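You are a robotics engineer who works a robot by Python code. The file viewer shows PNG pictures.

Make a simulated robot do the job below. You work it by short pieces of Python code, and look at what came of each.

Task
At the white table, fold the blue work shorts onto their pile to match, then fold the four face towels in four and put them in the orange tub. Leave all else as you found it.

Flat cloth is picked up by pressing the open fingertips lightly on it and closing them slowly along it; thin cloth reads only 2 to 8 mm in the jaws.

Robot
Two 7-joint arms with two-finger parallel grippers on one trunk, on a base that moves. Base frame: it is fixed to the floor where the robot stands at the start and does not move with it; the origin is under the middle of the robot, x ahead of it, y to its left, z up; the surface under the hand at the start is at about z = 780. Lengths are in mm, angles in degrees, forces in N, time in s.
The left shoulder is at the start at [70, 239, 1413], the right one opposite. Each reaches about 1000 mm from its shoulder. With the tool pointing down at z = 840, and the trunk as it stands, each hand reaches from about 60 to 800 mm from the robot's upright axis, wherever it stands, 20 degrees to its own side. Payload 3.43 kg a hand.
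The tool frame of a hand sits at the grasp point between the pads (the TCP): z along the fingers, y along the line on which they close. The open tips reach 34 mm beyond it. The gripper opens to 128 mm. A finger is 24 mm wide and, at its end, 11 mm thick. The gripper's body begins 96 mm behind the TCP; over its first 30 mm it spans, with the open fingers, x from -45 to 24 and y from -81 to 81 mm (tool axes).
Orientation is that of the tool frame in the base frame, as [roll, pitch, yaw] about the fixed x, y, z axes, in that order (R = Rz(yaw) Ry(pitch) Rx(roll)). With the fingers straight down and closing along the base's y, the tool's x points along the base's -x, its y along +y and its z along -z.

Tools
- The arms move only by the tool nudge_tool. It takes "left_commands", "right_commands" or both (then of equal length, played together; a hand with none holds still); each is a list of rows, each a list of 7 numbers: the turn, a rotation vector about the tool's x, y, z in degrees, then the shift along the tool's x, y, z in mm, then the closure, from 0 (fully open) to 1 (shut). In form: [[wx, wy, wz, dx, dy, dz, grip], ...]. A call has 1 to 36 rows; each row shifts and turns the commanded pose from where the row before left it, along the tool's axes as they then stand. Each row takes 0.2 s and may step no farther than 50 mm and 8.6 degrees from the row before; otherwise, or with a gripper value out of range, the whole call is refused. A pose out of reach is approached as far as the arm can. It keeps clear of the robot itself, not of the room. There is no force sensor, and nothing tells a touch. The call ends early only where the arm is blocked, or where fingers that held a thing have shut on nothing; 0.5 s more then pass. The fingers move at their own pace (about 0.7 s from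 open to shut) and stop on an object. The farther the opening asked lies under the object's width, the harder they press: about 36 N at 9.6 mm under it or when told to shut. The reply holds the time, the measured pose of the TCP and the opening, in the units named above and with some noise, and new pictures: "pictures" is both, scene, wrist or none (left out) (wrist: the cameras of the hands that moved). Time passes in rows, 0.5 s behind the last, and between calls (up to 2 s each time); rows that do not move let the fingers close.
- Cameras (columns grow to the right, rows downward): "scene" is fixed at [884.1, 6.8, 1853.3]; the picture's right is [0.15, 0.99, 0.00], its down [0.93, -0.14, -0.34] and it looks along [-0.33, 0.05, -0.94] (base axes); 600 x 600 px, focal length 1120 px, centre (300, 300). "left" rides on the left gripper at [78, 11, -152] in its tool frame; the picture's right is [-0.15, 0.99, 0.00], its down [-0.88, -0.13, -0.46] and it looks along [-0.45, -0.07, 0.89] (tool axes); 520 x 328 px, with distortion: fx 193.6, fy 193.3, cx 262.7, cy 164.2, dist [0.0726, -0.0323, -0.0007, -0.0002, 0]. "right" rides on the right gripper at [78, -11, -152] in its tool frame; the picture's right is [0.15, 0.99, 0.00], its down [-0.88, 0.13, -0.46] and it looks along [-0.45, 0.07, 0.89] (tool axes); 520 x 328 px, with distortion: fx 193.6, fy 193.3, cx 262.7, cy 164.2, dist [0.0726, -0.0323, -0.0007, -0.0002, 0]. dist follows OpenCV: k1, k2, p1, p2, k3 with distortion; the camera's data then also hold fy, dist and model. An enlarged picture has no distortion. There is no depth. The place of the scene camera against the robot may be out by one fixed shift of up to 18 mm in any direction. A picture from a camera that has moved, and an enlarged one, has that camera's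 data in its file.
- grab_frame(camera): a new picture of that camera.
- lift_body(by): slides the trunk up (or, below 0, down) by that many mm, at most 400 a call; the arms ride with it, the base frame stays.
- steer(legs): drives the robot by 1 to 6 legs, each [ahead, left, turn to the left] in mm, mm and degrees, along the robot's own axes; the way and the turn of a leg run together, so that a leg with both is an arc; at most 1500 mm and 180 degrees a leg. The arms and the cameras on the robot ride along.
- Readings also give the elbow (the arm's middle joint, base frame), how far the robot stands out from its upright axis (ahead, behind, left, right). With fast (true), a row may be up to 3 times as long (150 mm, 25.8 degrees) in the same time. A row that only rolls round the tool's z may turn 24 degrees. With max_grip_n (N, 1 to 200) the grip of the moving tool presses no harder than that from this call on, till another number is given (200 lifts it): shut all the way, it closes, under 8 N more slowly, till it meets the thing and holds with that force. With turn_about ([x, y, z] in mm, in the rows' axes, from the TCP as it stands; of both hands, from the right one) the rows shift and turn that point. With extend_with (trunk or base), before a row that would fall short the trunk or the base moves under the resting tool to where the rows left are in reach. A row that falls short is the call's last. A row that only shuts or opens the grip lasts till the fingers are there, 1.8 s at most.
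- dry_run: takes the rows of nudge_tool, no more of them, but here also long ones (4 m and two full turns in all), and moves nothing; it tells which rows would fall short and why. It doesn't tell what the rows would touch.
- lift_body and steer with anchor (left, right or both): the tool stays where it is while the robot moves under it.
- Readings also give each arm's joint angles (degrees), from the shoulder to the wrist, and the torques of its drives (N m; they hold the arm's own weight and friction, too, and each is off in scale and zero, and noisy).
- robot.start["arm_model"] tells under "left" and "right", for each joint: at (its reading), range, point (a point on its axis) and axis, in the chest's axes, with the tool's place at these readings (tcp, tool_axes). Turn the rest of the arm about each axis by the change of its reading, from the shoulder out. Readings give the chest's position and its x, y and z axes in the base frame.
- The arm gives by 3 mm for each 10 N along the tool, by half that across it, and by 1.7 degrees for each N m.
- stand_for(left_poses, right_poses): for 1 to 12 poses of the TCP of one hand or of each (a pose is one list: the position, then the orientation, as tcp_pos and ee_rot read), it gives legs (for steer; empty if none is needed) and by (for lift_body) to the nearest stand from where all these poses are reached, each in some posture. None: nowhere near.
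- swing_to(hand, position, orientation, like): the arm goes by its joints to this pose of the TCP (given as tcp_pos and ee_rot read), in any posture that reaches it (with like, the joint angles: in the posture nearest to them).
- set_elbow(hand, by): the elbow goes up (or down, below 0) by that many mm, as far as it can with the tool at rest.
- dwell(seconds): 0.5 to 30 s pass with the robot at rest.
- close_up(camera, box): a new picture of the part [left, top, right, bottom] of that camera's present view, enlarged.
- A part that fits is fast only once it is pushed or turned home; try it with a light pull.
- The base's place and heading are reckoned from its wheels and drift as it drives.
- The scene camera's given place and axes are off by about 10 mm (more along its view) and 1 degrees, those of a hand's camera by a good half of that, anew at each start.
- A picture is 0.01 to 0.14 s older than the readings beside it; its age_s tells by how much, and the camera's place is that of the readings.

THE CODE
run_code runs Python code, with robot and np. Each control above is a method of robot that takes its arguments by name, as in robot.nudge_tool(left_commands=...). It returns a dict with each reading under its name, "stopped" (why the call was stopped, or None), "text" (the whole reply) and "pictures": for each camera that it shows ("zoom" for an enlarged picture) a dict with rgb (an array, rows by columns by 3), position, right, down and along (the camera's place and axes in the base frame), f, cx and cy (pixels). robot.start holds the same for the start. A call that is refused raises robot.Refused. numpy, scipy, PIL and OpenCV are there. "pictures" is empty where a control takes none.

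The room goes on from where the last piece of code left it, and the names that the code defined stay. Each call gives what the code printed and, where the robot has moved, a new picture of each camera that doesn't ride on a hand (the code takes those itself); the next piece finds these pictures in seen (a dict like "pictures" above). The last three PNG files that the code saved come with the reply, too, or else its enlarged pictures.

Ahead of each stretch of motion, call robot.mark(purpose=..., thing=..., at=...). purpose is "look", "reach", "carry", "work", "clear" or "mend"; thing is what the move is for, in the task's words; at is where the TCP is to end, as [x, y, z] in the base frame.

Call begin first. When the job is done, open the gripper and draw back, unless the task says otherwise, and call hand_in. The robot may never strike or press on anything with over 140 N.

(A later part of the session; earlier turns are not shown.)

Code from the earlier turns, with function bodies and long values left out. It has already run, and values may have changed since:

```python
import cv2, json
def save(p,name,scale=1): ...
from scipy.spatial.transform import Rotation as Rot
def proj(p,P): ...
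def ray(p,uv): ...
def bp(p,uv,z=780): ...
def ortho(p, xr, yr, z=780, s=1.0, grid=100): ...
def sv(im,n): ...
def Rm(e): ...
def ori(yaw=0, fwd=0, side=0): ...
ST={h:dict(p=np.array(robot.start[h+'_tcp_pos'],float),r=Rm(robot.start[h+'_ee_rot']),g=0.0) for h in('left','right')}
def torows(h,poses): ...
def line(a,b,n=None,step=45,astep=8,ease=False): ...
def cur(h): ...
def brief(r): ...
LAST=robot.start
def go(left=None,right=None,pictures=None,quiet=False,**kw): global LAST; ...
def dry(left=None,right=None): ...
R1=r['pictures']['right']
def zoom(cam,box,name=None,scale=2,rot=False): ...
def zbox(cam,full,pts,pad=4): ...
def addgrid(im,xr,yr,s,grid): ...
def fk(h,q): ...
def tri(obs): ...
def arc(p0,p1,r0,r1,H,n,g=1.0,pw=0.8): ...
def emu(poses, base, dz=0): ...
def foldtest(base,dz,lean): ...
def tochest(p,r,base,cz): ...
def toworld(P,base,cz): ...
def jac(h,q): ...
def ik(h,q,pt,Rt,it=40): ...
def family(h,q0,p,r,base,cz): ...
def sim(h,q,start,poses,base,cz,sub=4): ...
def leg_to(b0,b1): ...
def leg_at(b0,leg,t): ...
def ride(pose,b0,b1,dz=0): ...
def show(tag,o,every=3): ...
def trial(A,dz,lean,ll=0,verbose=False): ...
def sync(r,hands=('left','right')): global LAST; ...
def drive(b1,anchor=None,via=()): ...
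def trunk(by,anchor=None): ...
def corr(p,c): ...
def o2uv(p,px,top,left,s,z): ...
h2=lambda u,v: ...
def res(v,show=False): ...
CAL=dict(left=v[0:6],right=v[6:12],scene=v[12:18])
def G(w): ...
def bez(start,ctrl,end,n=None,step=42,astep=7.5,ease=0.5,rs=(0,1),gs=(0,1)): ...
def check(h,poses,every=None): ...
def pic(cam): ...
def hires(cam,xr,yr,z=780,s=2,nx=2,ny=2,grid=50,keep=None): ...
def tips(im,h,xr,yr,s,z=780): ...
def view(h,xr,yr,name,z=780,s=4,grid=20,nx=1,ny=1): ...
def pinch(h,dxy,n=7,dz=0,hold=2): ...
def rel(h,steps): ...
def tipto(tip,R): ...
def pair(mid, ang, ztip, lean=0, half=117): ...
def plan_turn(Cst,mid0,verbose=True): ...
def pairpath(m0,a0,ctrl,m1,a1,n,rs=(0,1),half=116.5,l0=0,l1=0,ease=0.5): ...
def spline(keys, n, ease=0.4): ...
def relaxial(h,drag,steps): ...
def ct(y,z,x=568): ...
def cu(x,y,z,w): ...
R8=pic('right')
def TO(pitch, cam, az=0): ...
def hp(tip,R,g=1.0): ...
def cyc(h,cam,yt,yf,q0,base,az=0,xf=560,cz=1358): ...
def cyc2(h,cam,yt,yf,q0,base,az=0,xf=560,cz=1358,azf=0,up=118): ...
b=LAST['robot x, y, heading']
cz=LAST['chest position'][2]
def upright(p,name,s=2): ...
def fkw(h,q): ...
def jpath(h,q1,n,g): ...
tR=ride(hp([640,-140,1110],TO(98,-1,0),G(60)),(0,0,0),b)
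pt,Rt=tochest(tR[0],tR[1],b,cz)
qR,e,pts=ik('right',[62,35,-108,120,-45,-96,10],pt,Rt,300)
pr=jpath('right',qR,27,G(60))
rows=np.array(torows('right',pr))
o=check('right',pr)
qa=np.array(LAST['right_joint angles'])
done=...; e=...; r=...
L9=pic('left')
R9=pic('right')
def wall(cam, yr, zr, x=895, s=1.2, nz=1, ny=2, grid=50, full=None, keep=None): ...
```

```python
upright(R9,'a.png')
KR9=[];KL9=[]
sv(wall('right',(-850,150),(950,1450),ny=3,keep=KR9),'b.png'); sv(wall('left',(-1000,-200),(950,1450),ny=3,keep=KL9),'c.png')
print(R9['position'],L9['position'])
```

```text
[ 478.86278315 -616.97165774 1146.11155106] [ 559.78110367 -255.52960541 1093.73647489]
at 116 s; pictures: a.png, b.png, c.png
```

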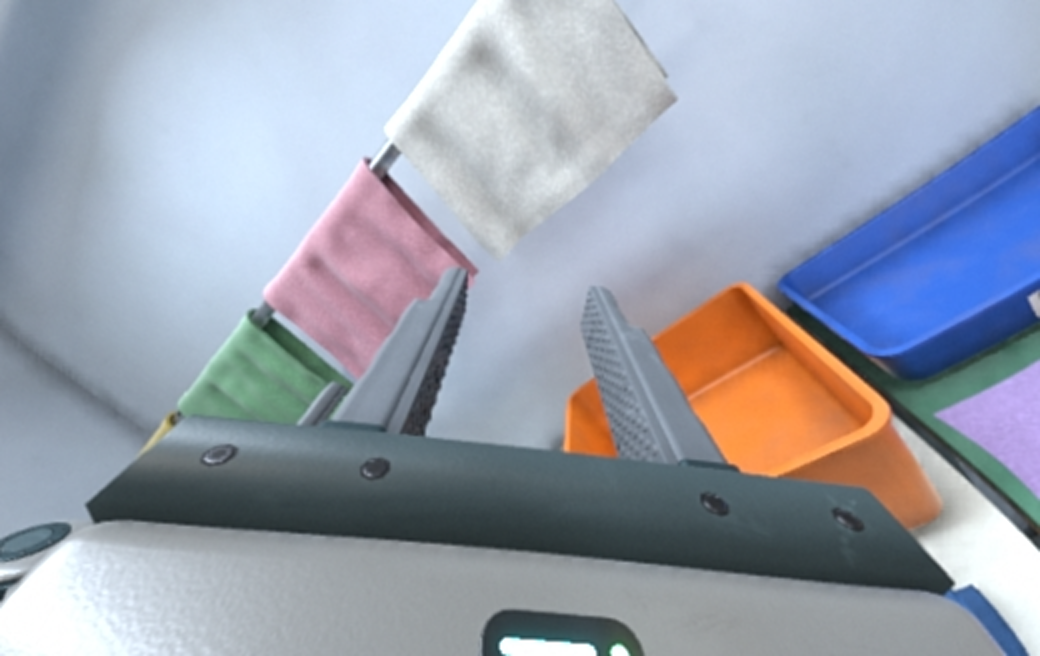

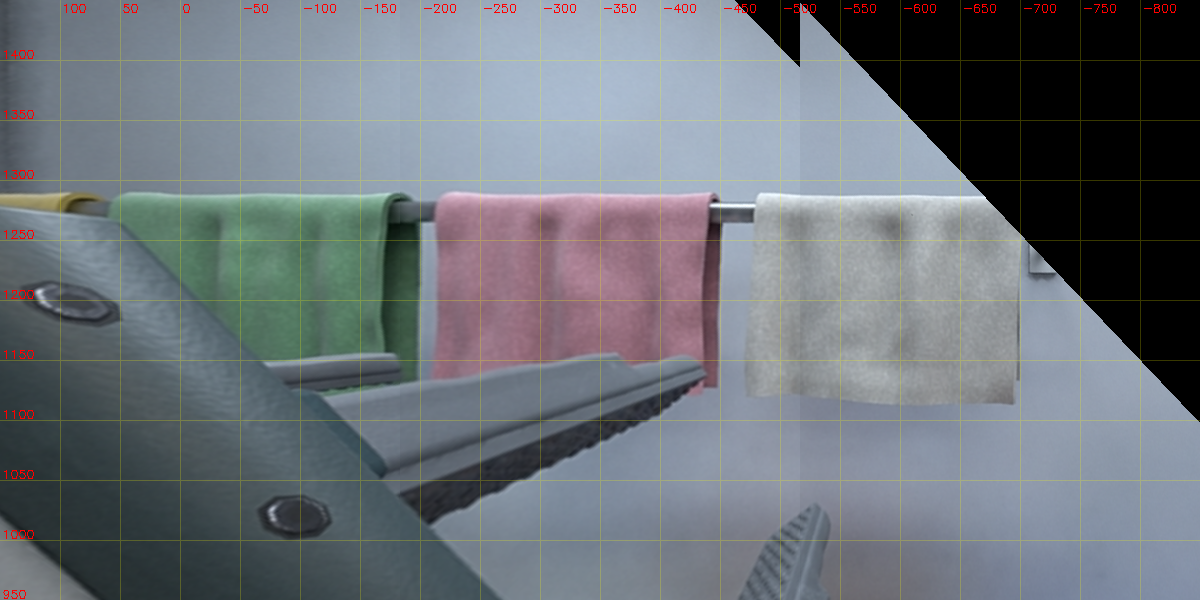

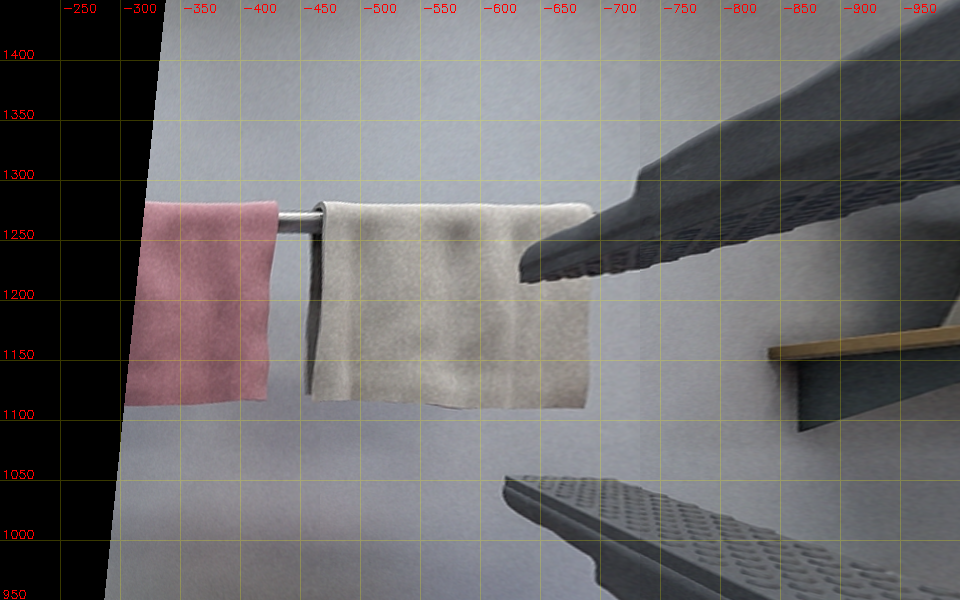

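```python
robot.mark(purpose='reach',thing='white face towel',at=[880,-484,1105])
r=drive((45,-560,0))
L10=pic('left'); R10=pic('right')
a=wall('left',(-760,-400),(1040,1340),x=904,s=2,ny=1); bb=wall('right',(-760,-400),(1040,1340),x=904,s=2,ny=1); sv(np.hstack([a,bb]),'a.png'); print(L10['position'],R10['position'])
upright(L10,'b.png',1.5)
```

```text
t 118.6 stopped None
  left [653.9, -442.7, 1104.9] [82.1, 0.1, 91.0] w 59.7 err [0. 0. 0.] 0.0 q [68.4, 28.9, -117.5, 122.1, -41.3, -106.6, 17.6] elb [465.0, -137.0, 1203.0]
  right [710.5, -595.7, 1107.5] [-82.2, -37.7, -62.1] w 60.5 err [0. 0. 0.] 0.0 q [64.3, 37.5, -102.7, 112.7, -51.7, -54.8, -12.5] elb [442.0, -1033.0, 1197.0]
  base [45.0, -566.9, 0.8] chest [50.7, -565.0, 1359.5]
[ 507.52137324 -365.53055485 1093.64205881] [ 605.56353004 -722.41457173 1146.11656526]
at 119 s; pictures: scene, a.png, b.png
```

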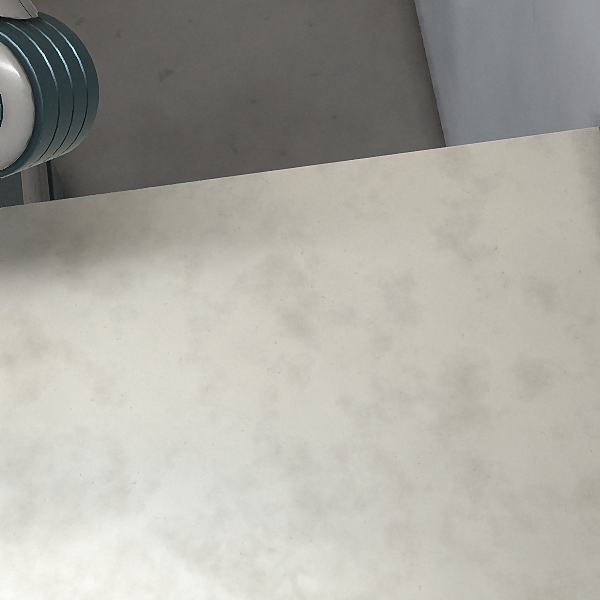

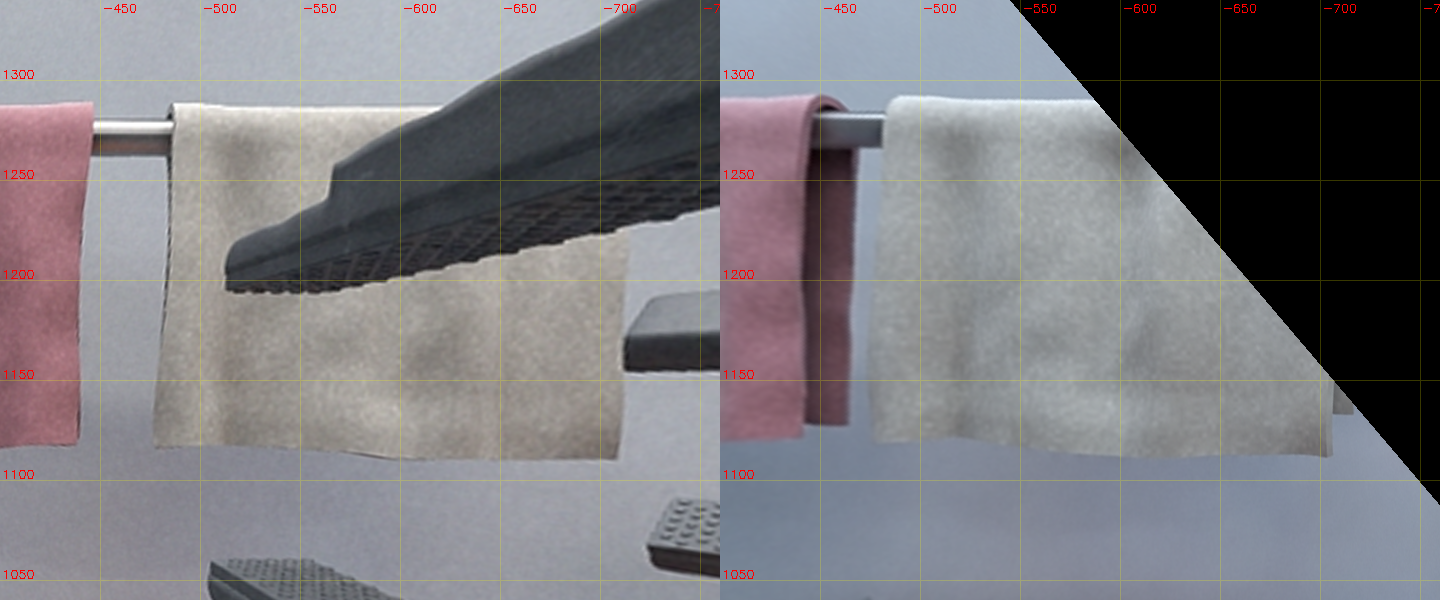

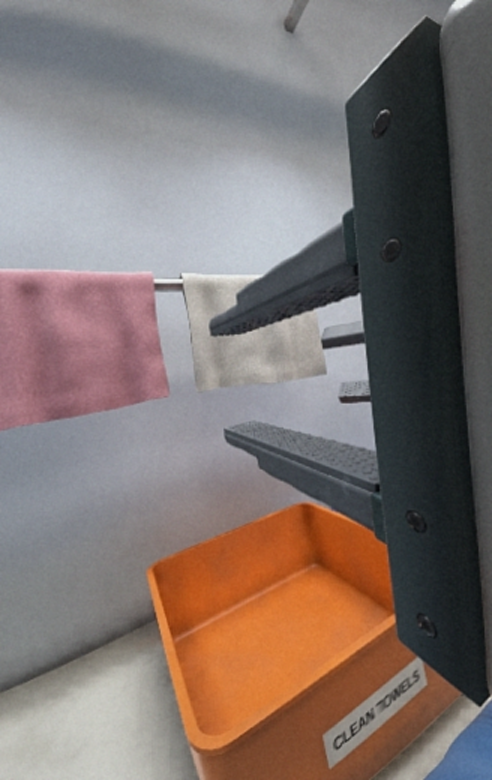

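```python
sv(np.hstack([ortho(p,(640,1060),(-720,-300),z=915,s=1.3,grid=50) for p in (L10,R10)]),'a.png')
sv(np.hstack([ortho(p,(640,1060),(-720,-300),z=915,s=1.3,grid=50) for p in (corr(R1,CAL['right']),R8)]),'b.png')
```

```text
at 119 s; pictures: a.png, b.png
```

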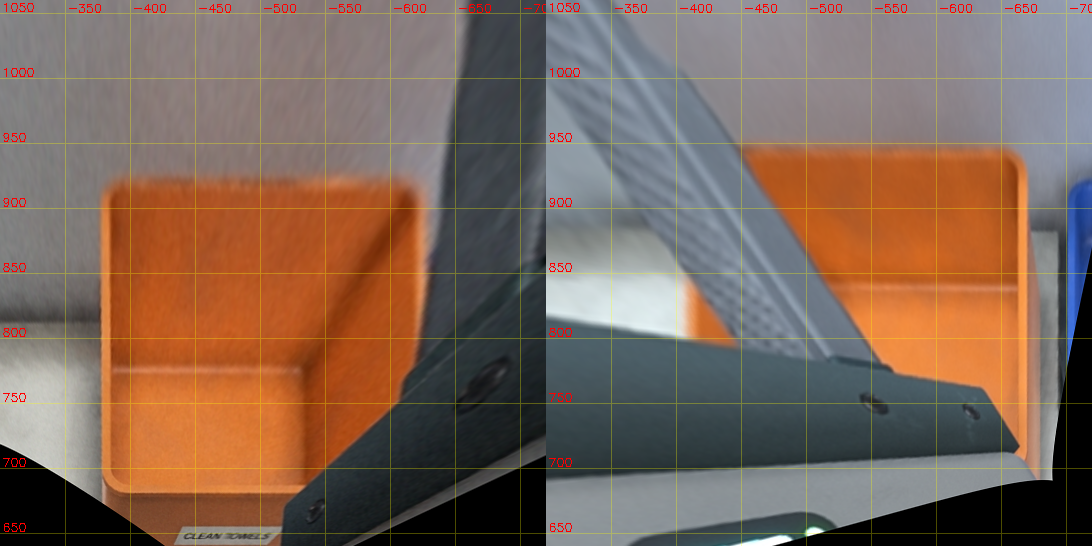

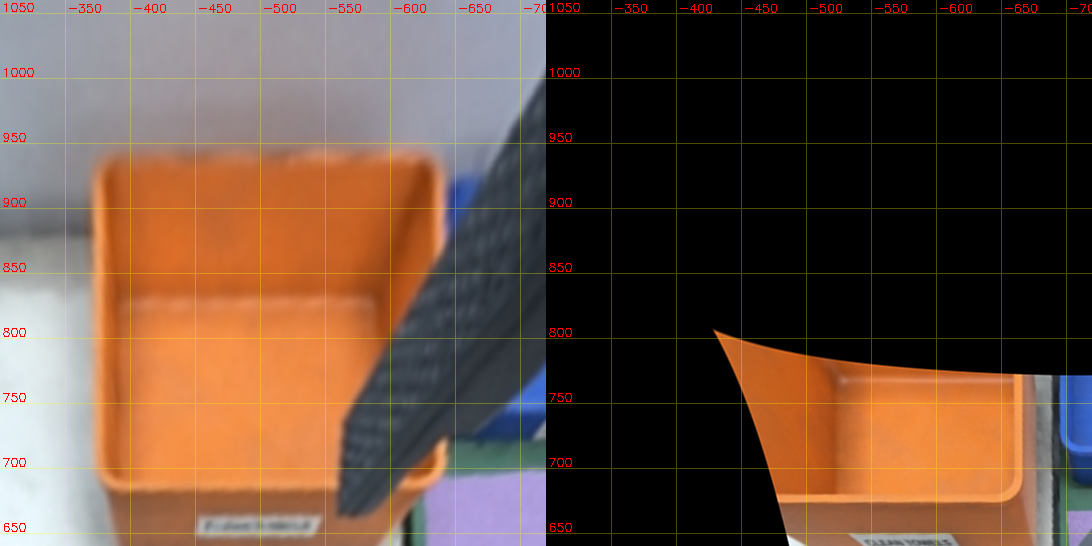

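```python
def lowtip(x,y,z,w,cam,al=33,az=0):
    R=TO(90+al,cam,az); up=Rot.from_euler('z',az,degrees=True).apply([-np.sin(np.radians(al)),0,np.cos(np.radians(al))])
    return hp(np.array([x,y,z])+up*max(w,2)/2,R,G(w))
def both(pl,pr,run=True,**kw):
    check('left',pl); check('right',pr); d=dry(pl,pr)
    if run and 'every row' in d['text']: return go(pl,pr,**kw)
eL=lowtip(885,-495,1098,50,1); eR=lowtip(885,-689,1098,50,-1)
n=13
pl=bez(cur('left'),[eL[0]+[-110,15,-30]],eL,n=n); pr=bez(cur('right'),[eR[0]+[-110,-5,-30]],eR,n=n)
robot.mark(purpose='reach',thing='white face towel',at=eL[0].tolist())
r=both(pl,pr)
def closeups(name='a.png',box=(195,95,335,215)):
    ims=[]; P={}
    for h in('left','right'):
        p=corr(robot.close_up(camera=h,box=list(box))['pictures']['zoom'],CAL[h]); P[h]=p; ims.append(upright(p,None,1.8))
    H=max(i.shape[0] for i in ims); sv(np.hstack([np.pad(i,((0,H-i.shape[0]),(0,4),(0,0))) for i in ims]),name); return P
Z11=closeups(); L11=pic('left'); R11=pic('right')
a=wall('left',(-640,-420),(1060,1240),x=904,s=3,ny=1,grid=20); bb=wall('right',(-760,-540),(1060,1240),x=904,s=3,ny=1,grid=20); sv(np.hstack([a,bb]),'b.png'); print(L11['position'],R11['position'])
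```

```text
left rows 13 maxerr 0 elbow min [ 464. -269. 1176.] max [ 494. -143. 1201.] qend [  66.   11. -116.   66.  -53.  -91.   44.]
right rows 13 maxerr 0 elbow min [  415. -1038.  1110.] max [ 443. -927. 1189.] qend [ 52.  21. -87.  71. -75. -76.  38.]
every row is in reach
t 121.8 stopped None
  left [842.2, -494.1, 1100.7] [57.0, 0.0, 89.8] w 50.8 err [-0.7  0.9  0.3] 0.2 q [63.4, 12.6, -109.1, 67.3, -59.1, -88.1, 40.5] elb [486.0, -255.0, 1160.0]
  right [841.9, -688.4, 1100.9] [-56.8, -0.1, -89.8] w 51.6 err [-1.   0.6  0.5] 0.3 q [51.8, 22.1, -86.5, 72.4, -76.3, -75.5, 37.0] elb [443.0, -929.0, 1109.0]
  base [45.0, -566.9, 0.8] chest [51.3, -564.5, 1359.6]
[ 715.44502387 -413.97092199 1029.02387426] [ 708.17560728 -763.23388936 1029.40155663]
at 122 s; pictures: scene, a.png, b.png
```

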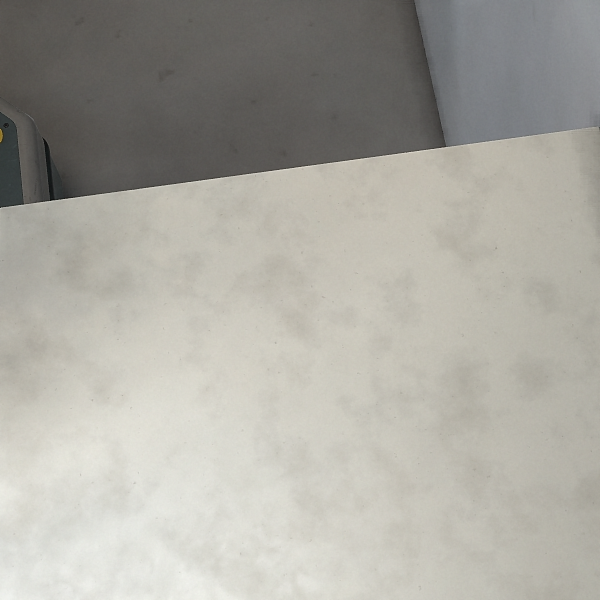

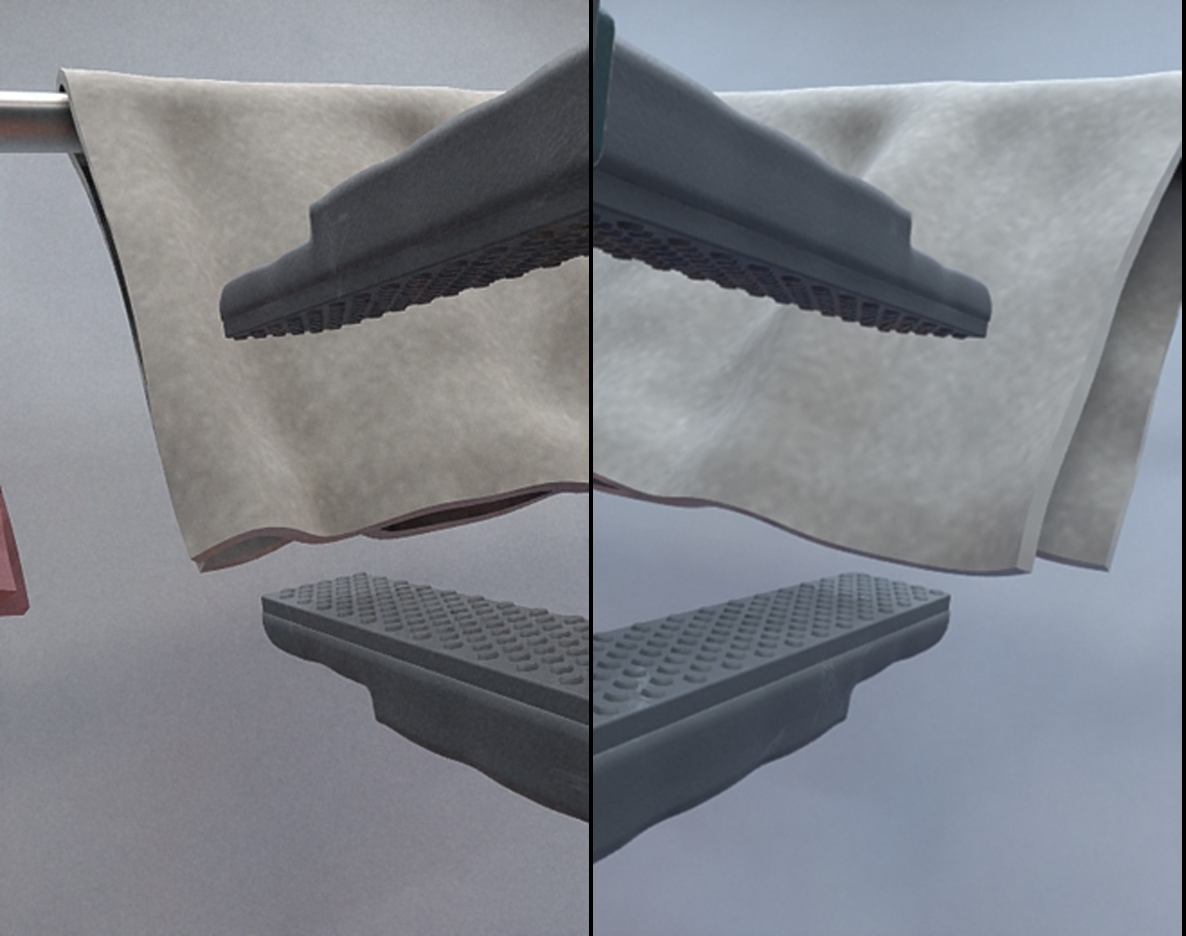

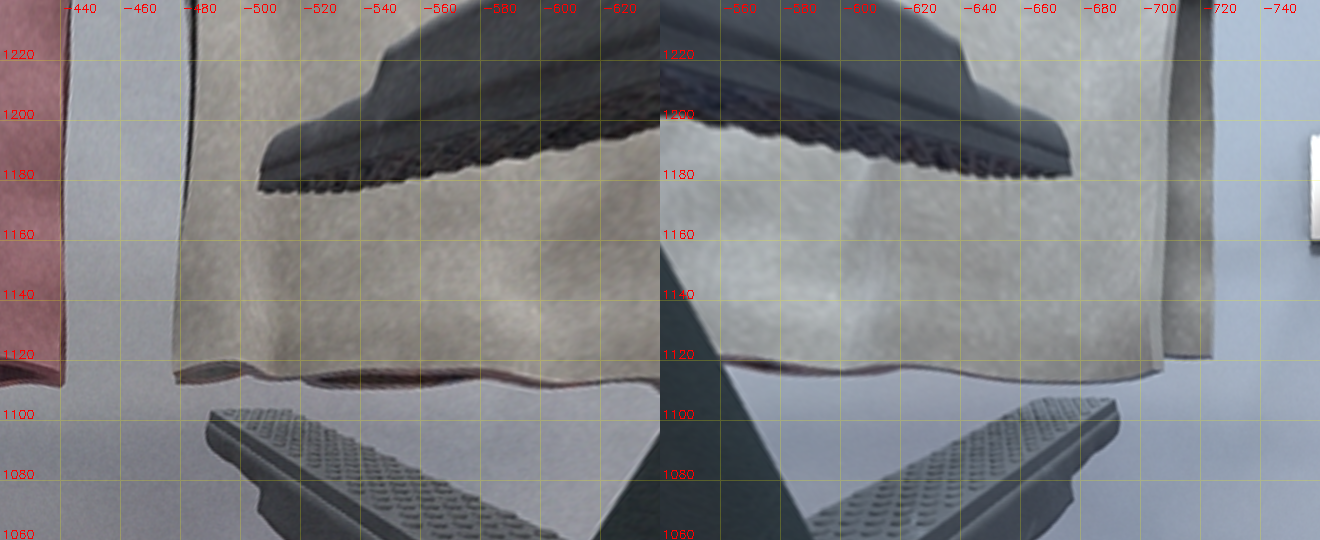

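```python
def takepath(x,y,zb,cam,az=0,al=33):
    d=Rot.from_euler('z',az,degrees=True).apply([1,0,0]); o=np.array([x,y,0.])
    K=[(-3,zb-15,50),(9,zb-11,50),(15,zb-3,50),(16,zb+6,46),(16,zb+14,36),(15.5,zb+20,24),(15,zb+22,12),(14,zb+22.5,0),(13,zb+22.5,0),(12.5,zb+22.5,0)]
    return [lowtip(*(o+d*a)[:2],z,w,cam,al,az) for a,z,w in K]
pl=takepath(903,-495,1117,1); pr=takepath(899,-689,1112,-1)
robot.mark(purpose='reach',thing='white face towel',at=pl[-1][0].tolist())
r=both(pl,pr); Z12=closeups()
```

```text
left rows 10 maxerr 0 elbow min [ 486. -281. 1161.] max [ 494. -268. 1176.] qend [  65.   10. -108.   58.  -57.  -82.   45.]
right rows 10 maxerr 0 elbow min [ 446. -920. 1109.] max [ 459. -907. 1124.] qend [ 55.  19. -86.  64. -75. -72.  41.]
every row is in reach
t 124.9 stopped None
  left [886.7, -494.8, 1122.1] [57.1, -0.1, 89.9] w 2.7 err [0.3 0.2 0.3] 0.2 q [65.1, 10.0, -107.0, 59.3, -58.3, -82.1, 43.9] elb [494.0, -274.0, 1172.0]
  right [882.2, -687.5, 1117.0] [-56.8, 0.0, -89.8] w 4.6 err [-0.2  1.5  0.2] 0.3 q [55.0, 19.4, -86.4, 65.2, -75.1, -72.3, 40.8] elb [461.0, -909.0, 1124.0]
  base [45.0, -566.9, 0.8] chest [51.5, -564.5, 1359.9]
at 125 s; pictures: scene, a.png
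```

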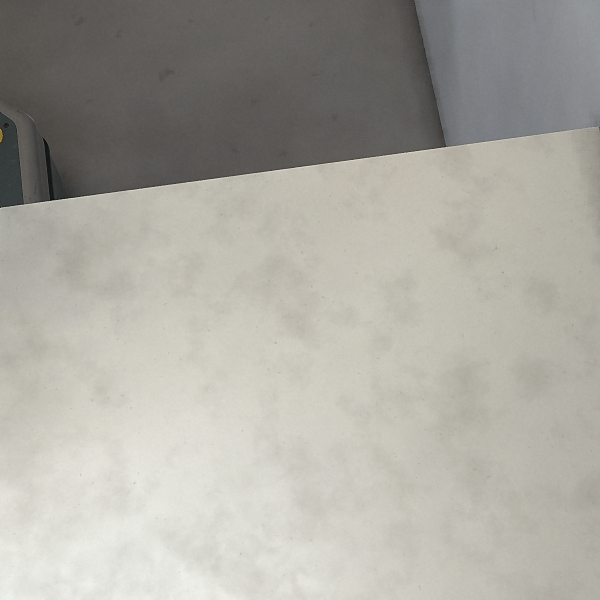

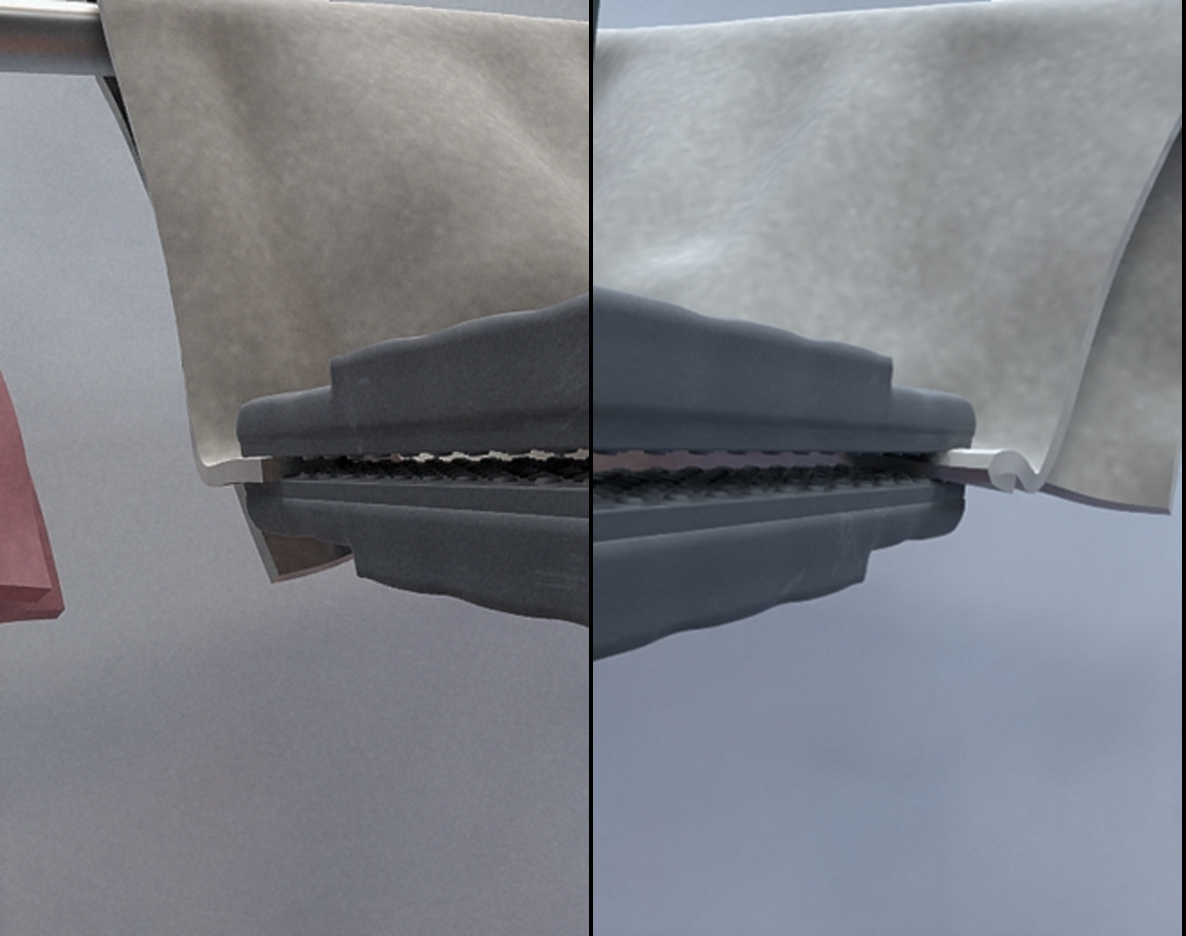

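```python
def tipof(h): return ST[h]['p']+ST[h]['r'].apply([0,0,34])
def towelpath(keys,n,half,ease=0.5):
    # keys: x,y,z of the middle between the tips, pitch, azimuth of the pair, extra azimuth of the tools, z-difference
    pl=[];pr=[]
    for k in spline(keys,n,ease):
        u=Rot.from_euler('z',k[4],degrees=True).apply([0,half,0])+[0,0,k[6]/2]
        pl.append(hp(k[:3]+u,TO(k[3],1,k[4]+k[5]))); pr.append(hp(k[:3]-u,TO(k[3],-1,k[4]+k[5])))
    return pl,pr
def pairstate():
    a,c=tipof('left'),tipof('right'); d=a-c; zt=ST['left']['r'].apply([0,0,1]); yt=ST['left']['r'].apply([1,0,0])
    ang=np.degrees(np.arctan2(-d[0],d[1])); az=np.degrees(np.arctan2(-yt[0],yt[1])); f=Rot.from_euler('z',-az,degrees=True).apply(zt)
    return np.r_[(a+c)/2,np.degrees(np.arctan2(f[0],-f[2])),ang,az-ang,d[2]],np.linalg.norm(d[:2])/2
k0,half=pairstate(); print(k0.round(1),half)
y=k0[1]
pl,pr=towelpath([k0,[830,y,1150,108,0,0,4],[730,y,1205,80,0,0,3],[640,y,1265,50,0,0,2],[580,y,1290,30,0,0,2]],19,half)
robot.mark(purpose='carry',thing='white face towel',at=pl[-1][0].tolist())
r=both(pl,pr,pictures='wrist')
sv(np.vstack([r['pictures']['left']['rgb'],r['pictures']['right']['rgb']]),'a.png')
```

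```text
[ 913.  -592.  1137.8  123.    -1.2    1.2    5. ] 97.02061636580135
left rows 19 maxerr 0 elbow min [ 482. -263. 1173.] max [ 514. -158. 1409.] qend [  95.   22.  -65.  127.   79. -115.    7.]
right rows 19 maxerr 0 elbow min [  422. -1022.  1122.] max [ 499. -922. 1398.] qend [  93.   31.  -62.  132.   81. -115.    4.]
every row is in reach
t 129.2 stopped None
  left [562.5, -494.4, 1320.8] [149.8, 0.1, 89.9] w 2.7 err [-0.5  0.6  0.4] 0.2 q [106.5, 25.4, -77.6, 127.8, 83.6, -102.1, 9.6] elb [491.0, -163.0, 1480.0]
  right [562.5, -687.1, 1318.8] [-149.7, 0.0, -89.8] w 4.3 err [-0.5  1.9  0.4] 0.4 q [99.3, 33.5, -68.5, 132.5, 82.9, -108.8, 5.0] elb [488.0, -1009.0, 1432.0]
  base [45.0, -566.9, 0.8] chest [50.4, -564.3, 1359.4]
at 129 s; pictures: scene, a.png
```

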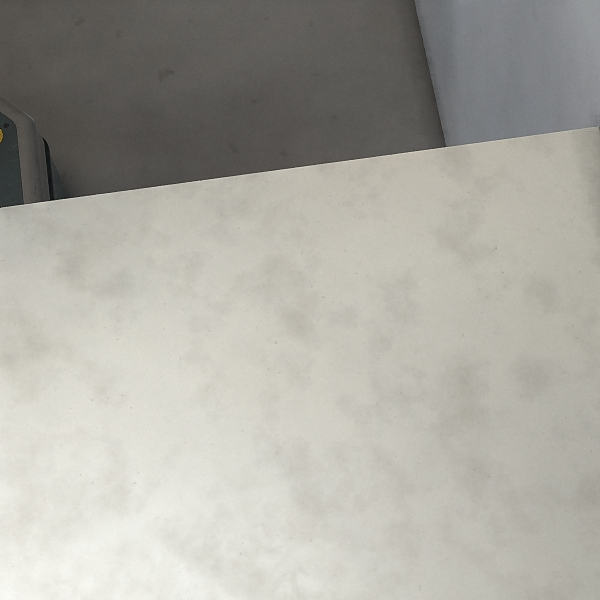

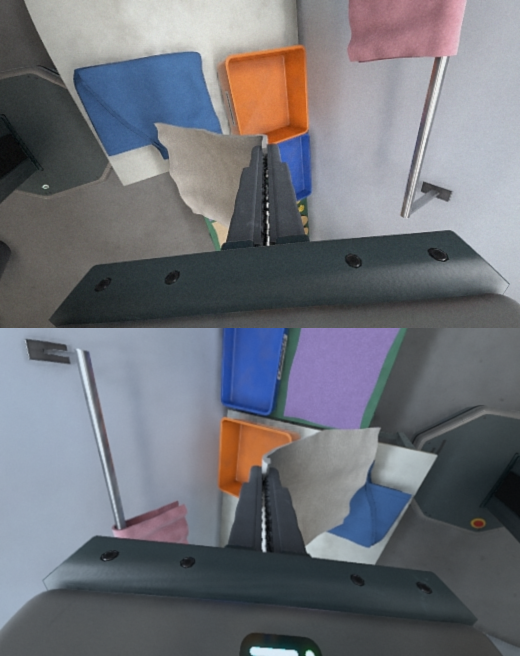

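```python
robot.mark(purpose='carry',thing='white face towel',at=[563,-40,1320])
r=drive((55,-125,0))
sv(np.vstack([pic('left')['rgb'],pic('right')['rgb']]),'a.png')
```

```text
t 132.6 stopped None
  left [572.1, -58.6, 1320.5] [149.9, 0.0, 89.3] w 2.7 err [0. 0. 0.] 0.0 q [106.4, 25.4, -77.6, 127.7, 83.7, -102.2, 9.5] elb [505.0, 272.0, 1480.0]
  right [569.4, -251.5, 1318.6] [-149.8, 0.0, -90.4] w 4.3 err [0. 0. 0.] 0.0 q [99.2, 33.6, -68.5, 132.6, 83.0, -108.8, 5.0] elb [492.0, -573.0, 1432.0]
  base [53.9, -122.9, 0.2] chest [59.0, -122.8, 1359.4]
at 133 s; pictures: scene, a.png
```

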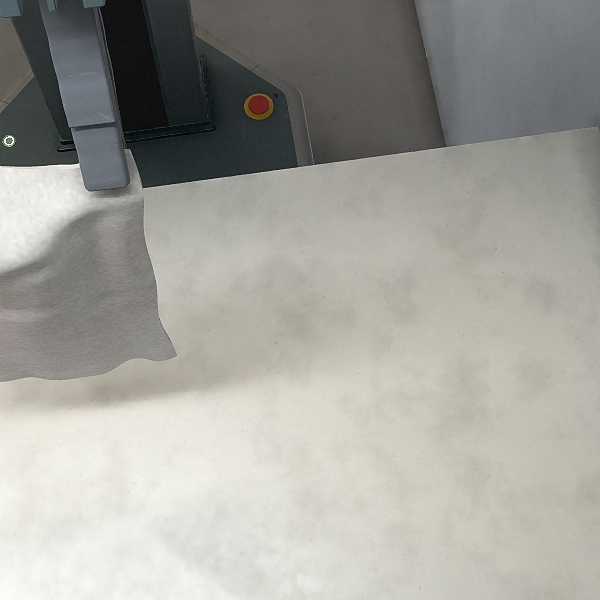

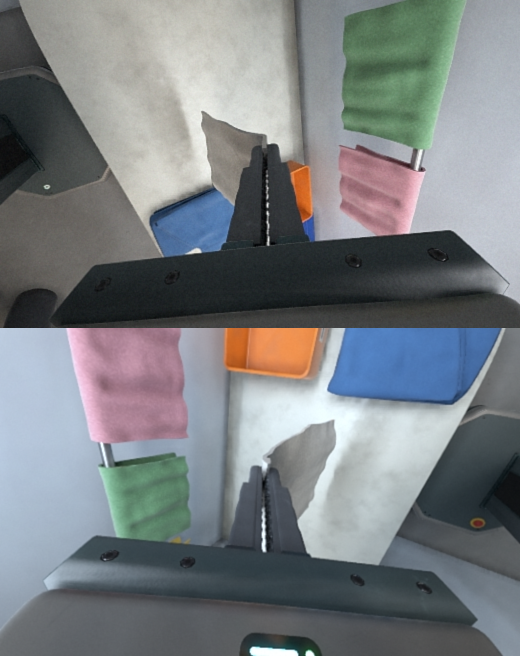

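```python
Sx=pic('scene'); Lx=corr(robot.close_up(camera='left',box=[180,90,290,180])['pictures']['zoom'],CAL['left']); Rx=corr(robot.close_up(camera='right',box=[245,75,355,165])['pictures']['zoom'],CAL['right'])
save(Sx,'a.png'); sv(np.vstack([Lx['rgb'],Rx['rgb']]),'b.png')
```

```text
at 135 s; pictures: a.png, b.png
```

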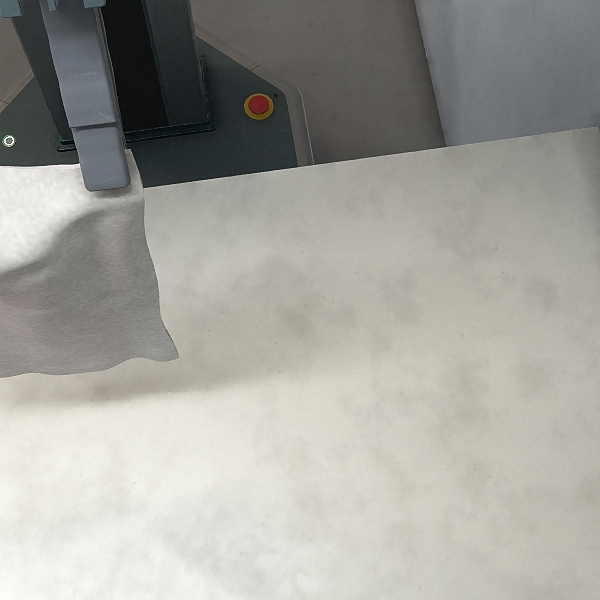

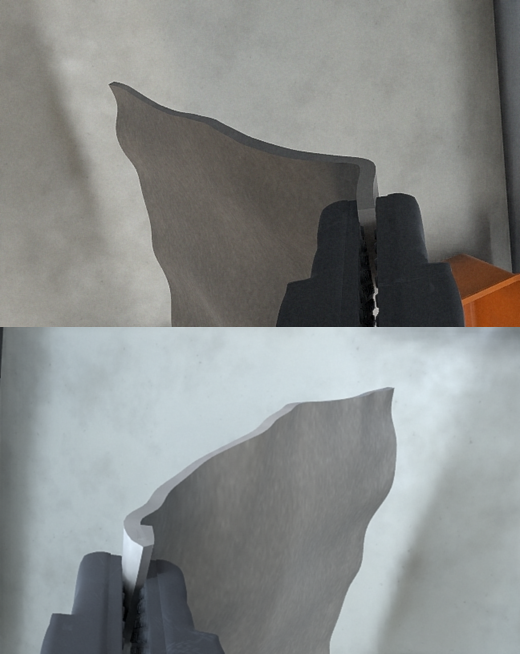

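```python
print(tri([(Sx,(178,358)),(Lx,(112,84))]), tipof('left'), tipof('right'))
for z in(960,980,1000,1020): print(z,bp(Sx,(178,358),z).round(),bp(Lx,(112,84),z).round(),bp(Rx,(391,388-327),z).round())
```

```text
(array([589.11407865, -53.47743298, 943.84819828]), [2.4, 2.4]) [ 589.15009251  -58.80831654 1291.0848517 ] [ 586.50226141 -251.61939825 1289.21465673]
960 [595. -50. 960.] [586. -53. 960.] [ 591. -297.  960.]
980 [601. -49. 980.] [583. -50. 980.] [ 587. -298.  980.]
1000 [ 607.  -47. 1000.] [ 580.  -47. 1000.] [ 583. -299. 1000.]
1020 [ 614.  -46. 1020.] [ 577.  -44. 1020.] [ 580. -300. 1020.]
at 135 s; pictures: none, as the robot has not moved
```

```python
k0,half=pairstate(); print(k0.round(1),half)
yf=-115; x0=545
pl,pr=towelpath([k0,[548,-135,1215,24,0,0,7],[540,yf,1140,18,0,0,10],[565,yf,1105,16,0,0,10],[645,yf,1027,16,0,0,10],[728,yf,950,18,0,0,8]],22,half)
robot.mark(purpose='work',thing='white face towel',at=pl[-1][0].tolist())
r=both(pl,pr)
def top(cams,xr,yr,name='a.png',z=784,s=2,grid=50):
    ims=[]
    for c_ in cams:
        im=hires(c_,xr,yr,z=z,s=s,nx=1,ny=1,grid=grid)
        for k in('left','right'): tips(im,k,xr,yr,s)
        ims.append(im)
    sv(np.hstack(ims),name)
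top(('left','right'),(480,800),(-290,50)); top(('scene',),(480,800),(-290,50),'b.png')
```

```text
[ 5.8780e+02 -1.5520e+02  1.2901e+03  3.0100e+01 -8.0000e-01  1.0000e-01
  1.9000e+00] 96.4146309418321
left rows 22 maxerr 0 elbow min [ 499.  275. 1269.] max [ 507.  319. 1474.] qend [ 77.  27. -95.  98.  59. -76. -15.]
right rows 22 maxerr 0 elbow min [ 493. -570. 1235.] max [ 514. -519. 1426.] qend [ 71.  26. -88.  97.  56. -81. -17.]
every row is in reach
t 140.2 stopped None
  left [717.3, -18.6, 986.3] [162.1, 0.1, 89.9] w 2.7 err [-0.2 -0.  -0. ] 0.2 q [78.2, 27.7, -95.9, 98.5, 60.0, -75.4, -14.0] elb [508.0, 287.0, 1277.0]
  right [717.7, -212.0, 978.1] [-162.0, 0.0, -90.1] w 4.3 err [ 0.2 -0.6 -0.2] 0.1 q [76.9, 25.9, -95.3, 97.4, 58.8, -76.0, -13.0] elb [513.0, -520.0, 1267.0]
  base [53.9, -122.9, 0.2] chest [60.1, -123.3, 1360.2]
at 140 s; pictures: scene, a.png, b.png
```

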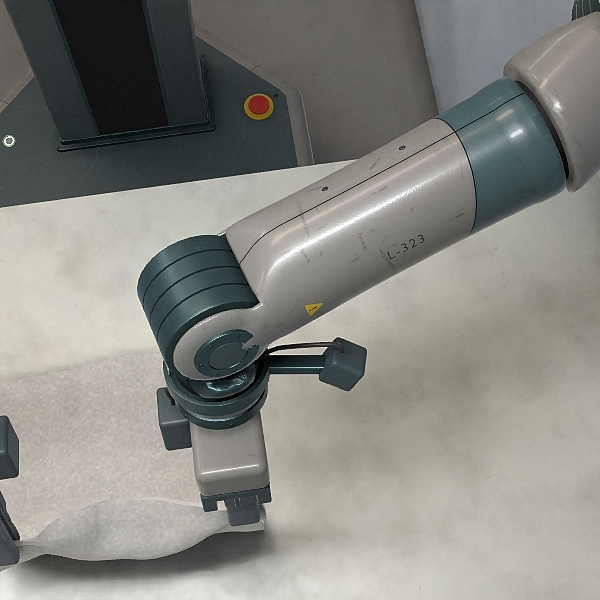

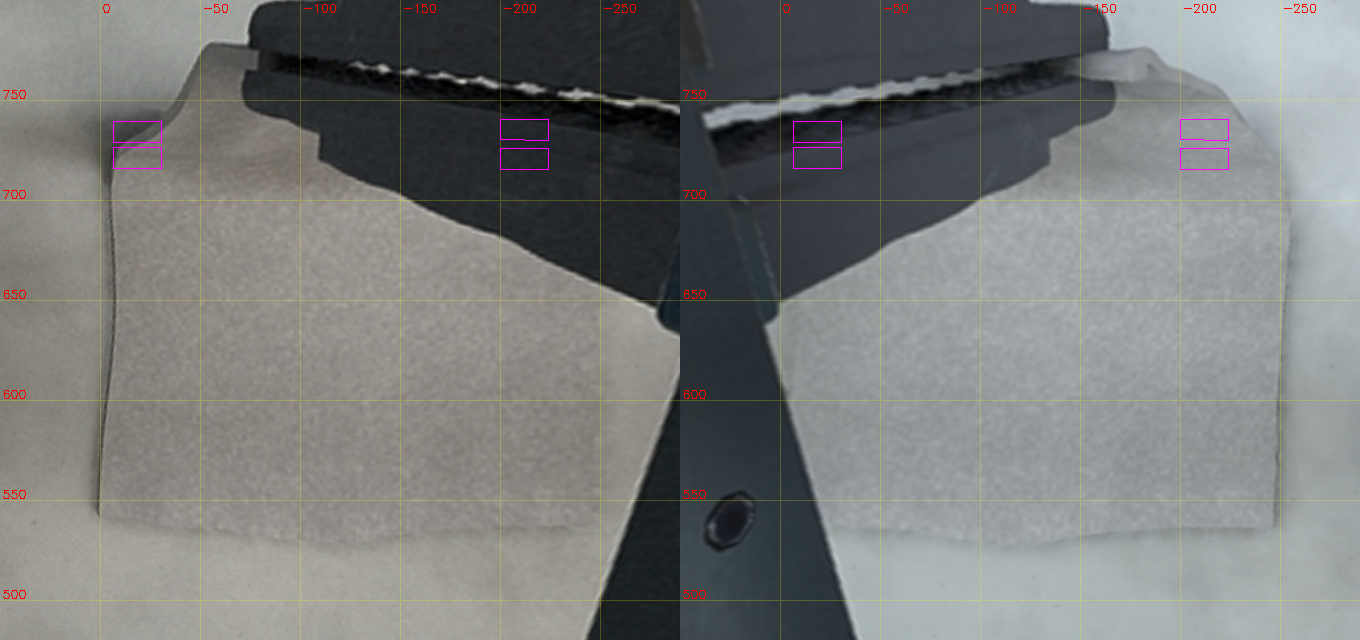

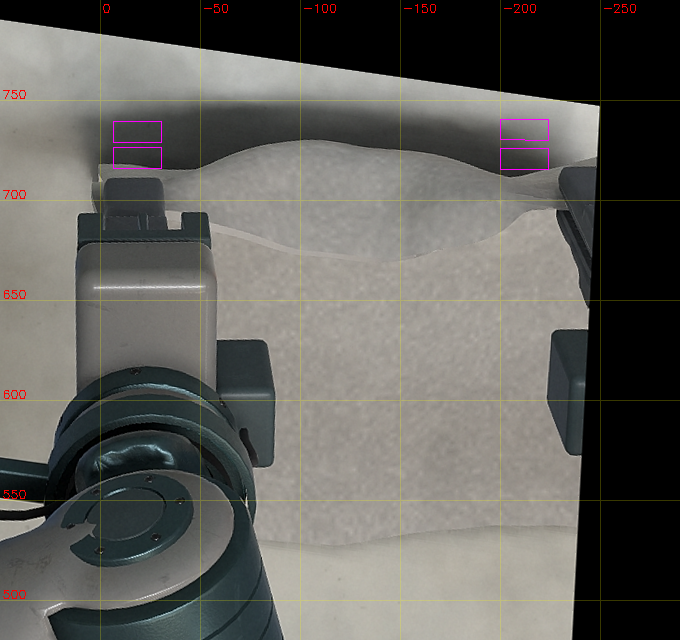

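```python
def towelpath2(keys,n,h0,h1,ease=0.5):
    pl=[];pr=[]
    for i,k in enumerate(spline(keys,n,ease)):
        half=h0+(h1-h0)*min(1,(i+1)/n*2)
        u=Rot.from_euler('z',k[4],degrees=True).apply([0,half,0])+[0,0,k[6]/2]
        pl.append(hp(k[:3]+u,TO(k[3],1,k[4]+k[5]))); pr.append(hp(k[:3]-u,TO(k[3],-1,k[4]+k[5])))
    return pl,pr
k0,half=pairstate()
pl,pr=towelpath2([k0,[675,-117,928,27,0,0,6],[615,-119,868,40,0,0,3],[567,-119,803,50,0,0,0]],13,half,100.5)
robot.mark(purpose='work',thing='white face towel',at=pl[-1][0].tolist())
r=both(pl,pr)
top(('left','right'),(480,800),(-290,50),z=788); top(('scene',),(480,800),(-290,50),'b.png',z=788); closeups('c.png')
```

```text
left rows 13 maxerr 0 elbow min [ 418.  289. 1102.] max [ 503.  309. 1271.] qend [  51.   27. -116.  116.  -11.  -90.   23.]
right rows 13 maxerr 0 elbow min [ 421. -546. 1100.] max [ 508. -524. 1263.] qend [  51.   27. -115.  115.  -10.  -91.   23.]
every row is in reach
t 144.1 stopped None
  left [540.0, -18.6, 824.7] [130.0, 0.0, 90.1] w 2.7 err [-1.  -0.1 -0.2] 0.1 q [51.1, 27.6, -115.7, 116.0, -10.7, -90.4, 22.8] elb [420.0, 289.0, 1102.0]
  right [541.0, -220.3, 824.6] [-130.1, -0.1, -89.9] w 4.3 err [ 0.  -0.8 -0.3] 0.2 q [51.1, 26.8, -115.4, 115.6, -10.2, -90.8, 22.7] elb [424.0, -529.0, 1100.0]
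  base [53.9, -122.9, 0.2] chest [57.9, -123.4, 1359.3]
at 144 s; pictures: scene, a.png, b.png, c.png
```

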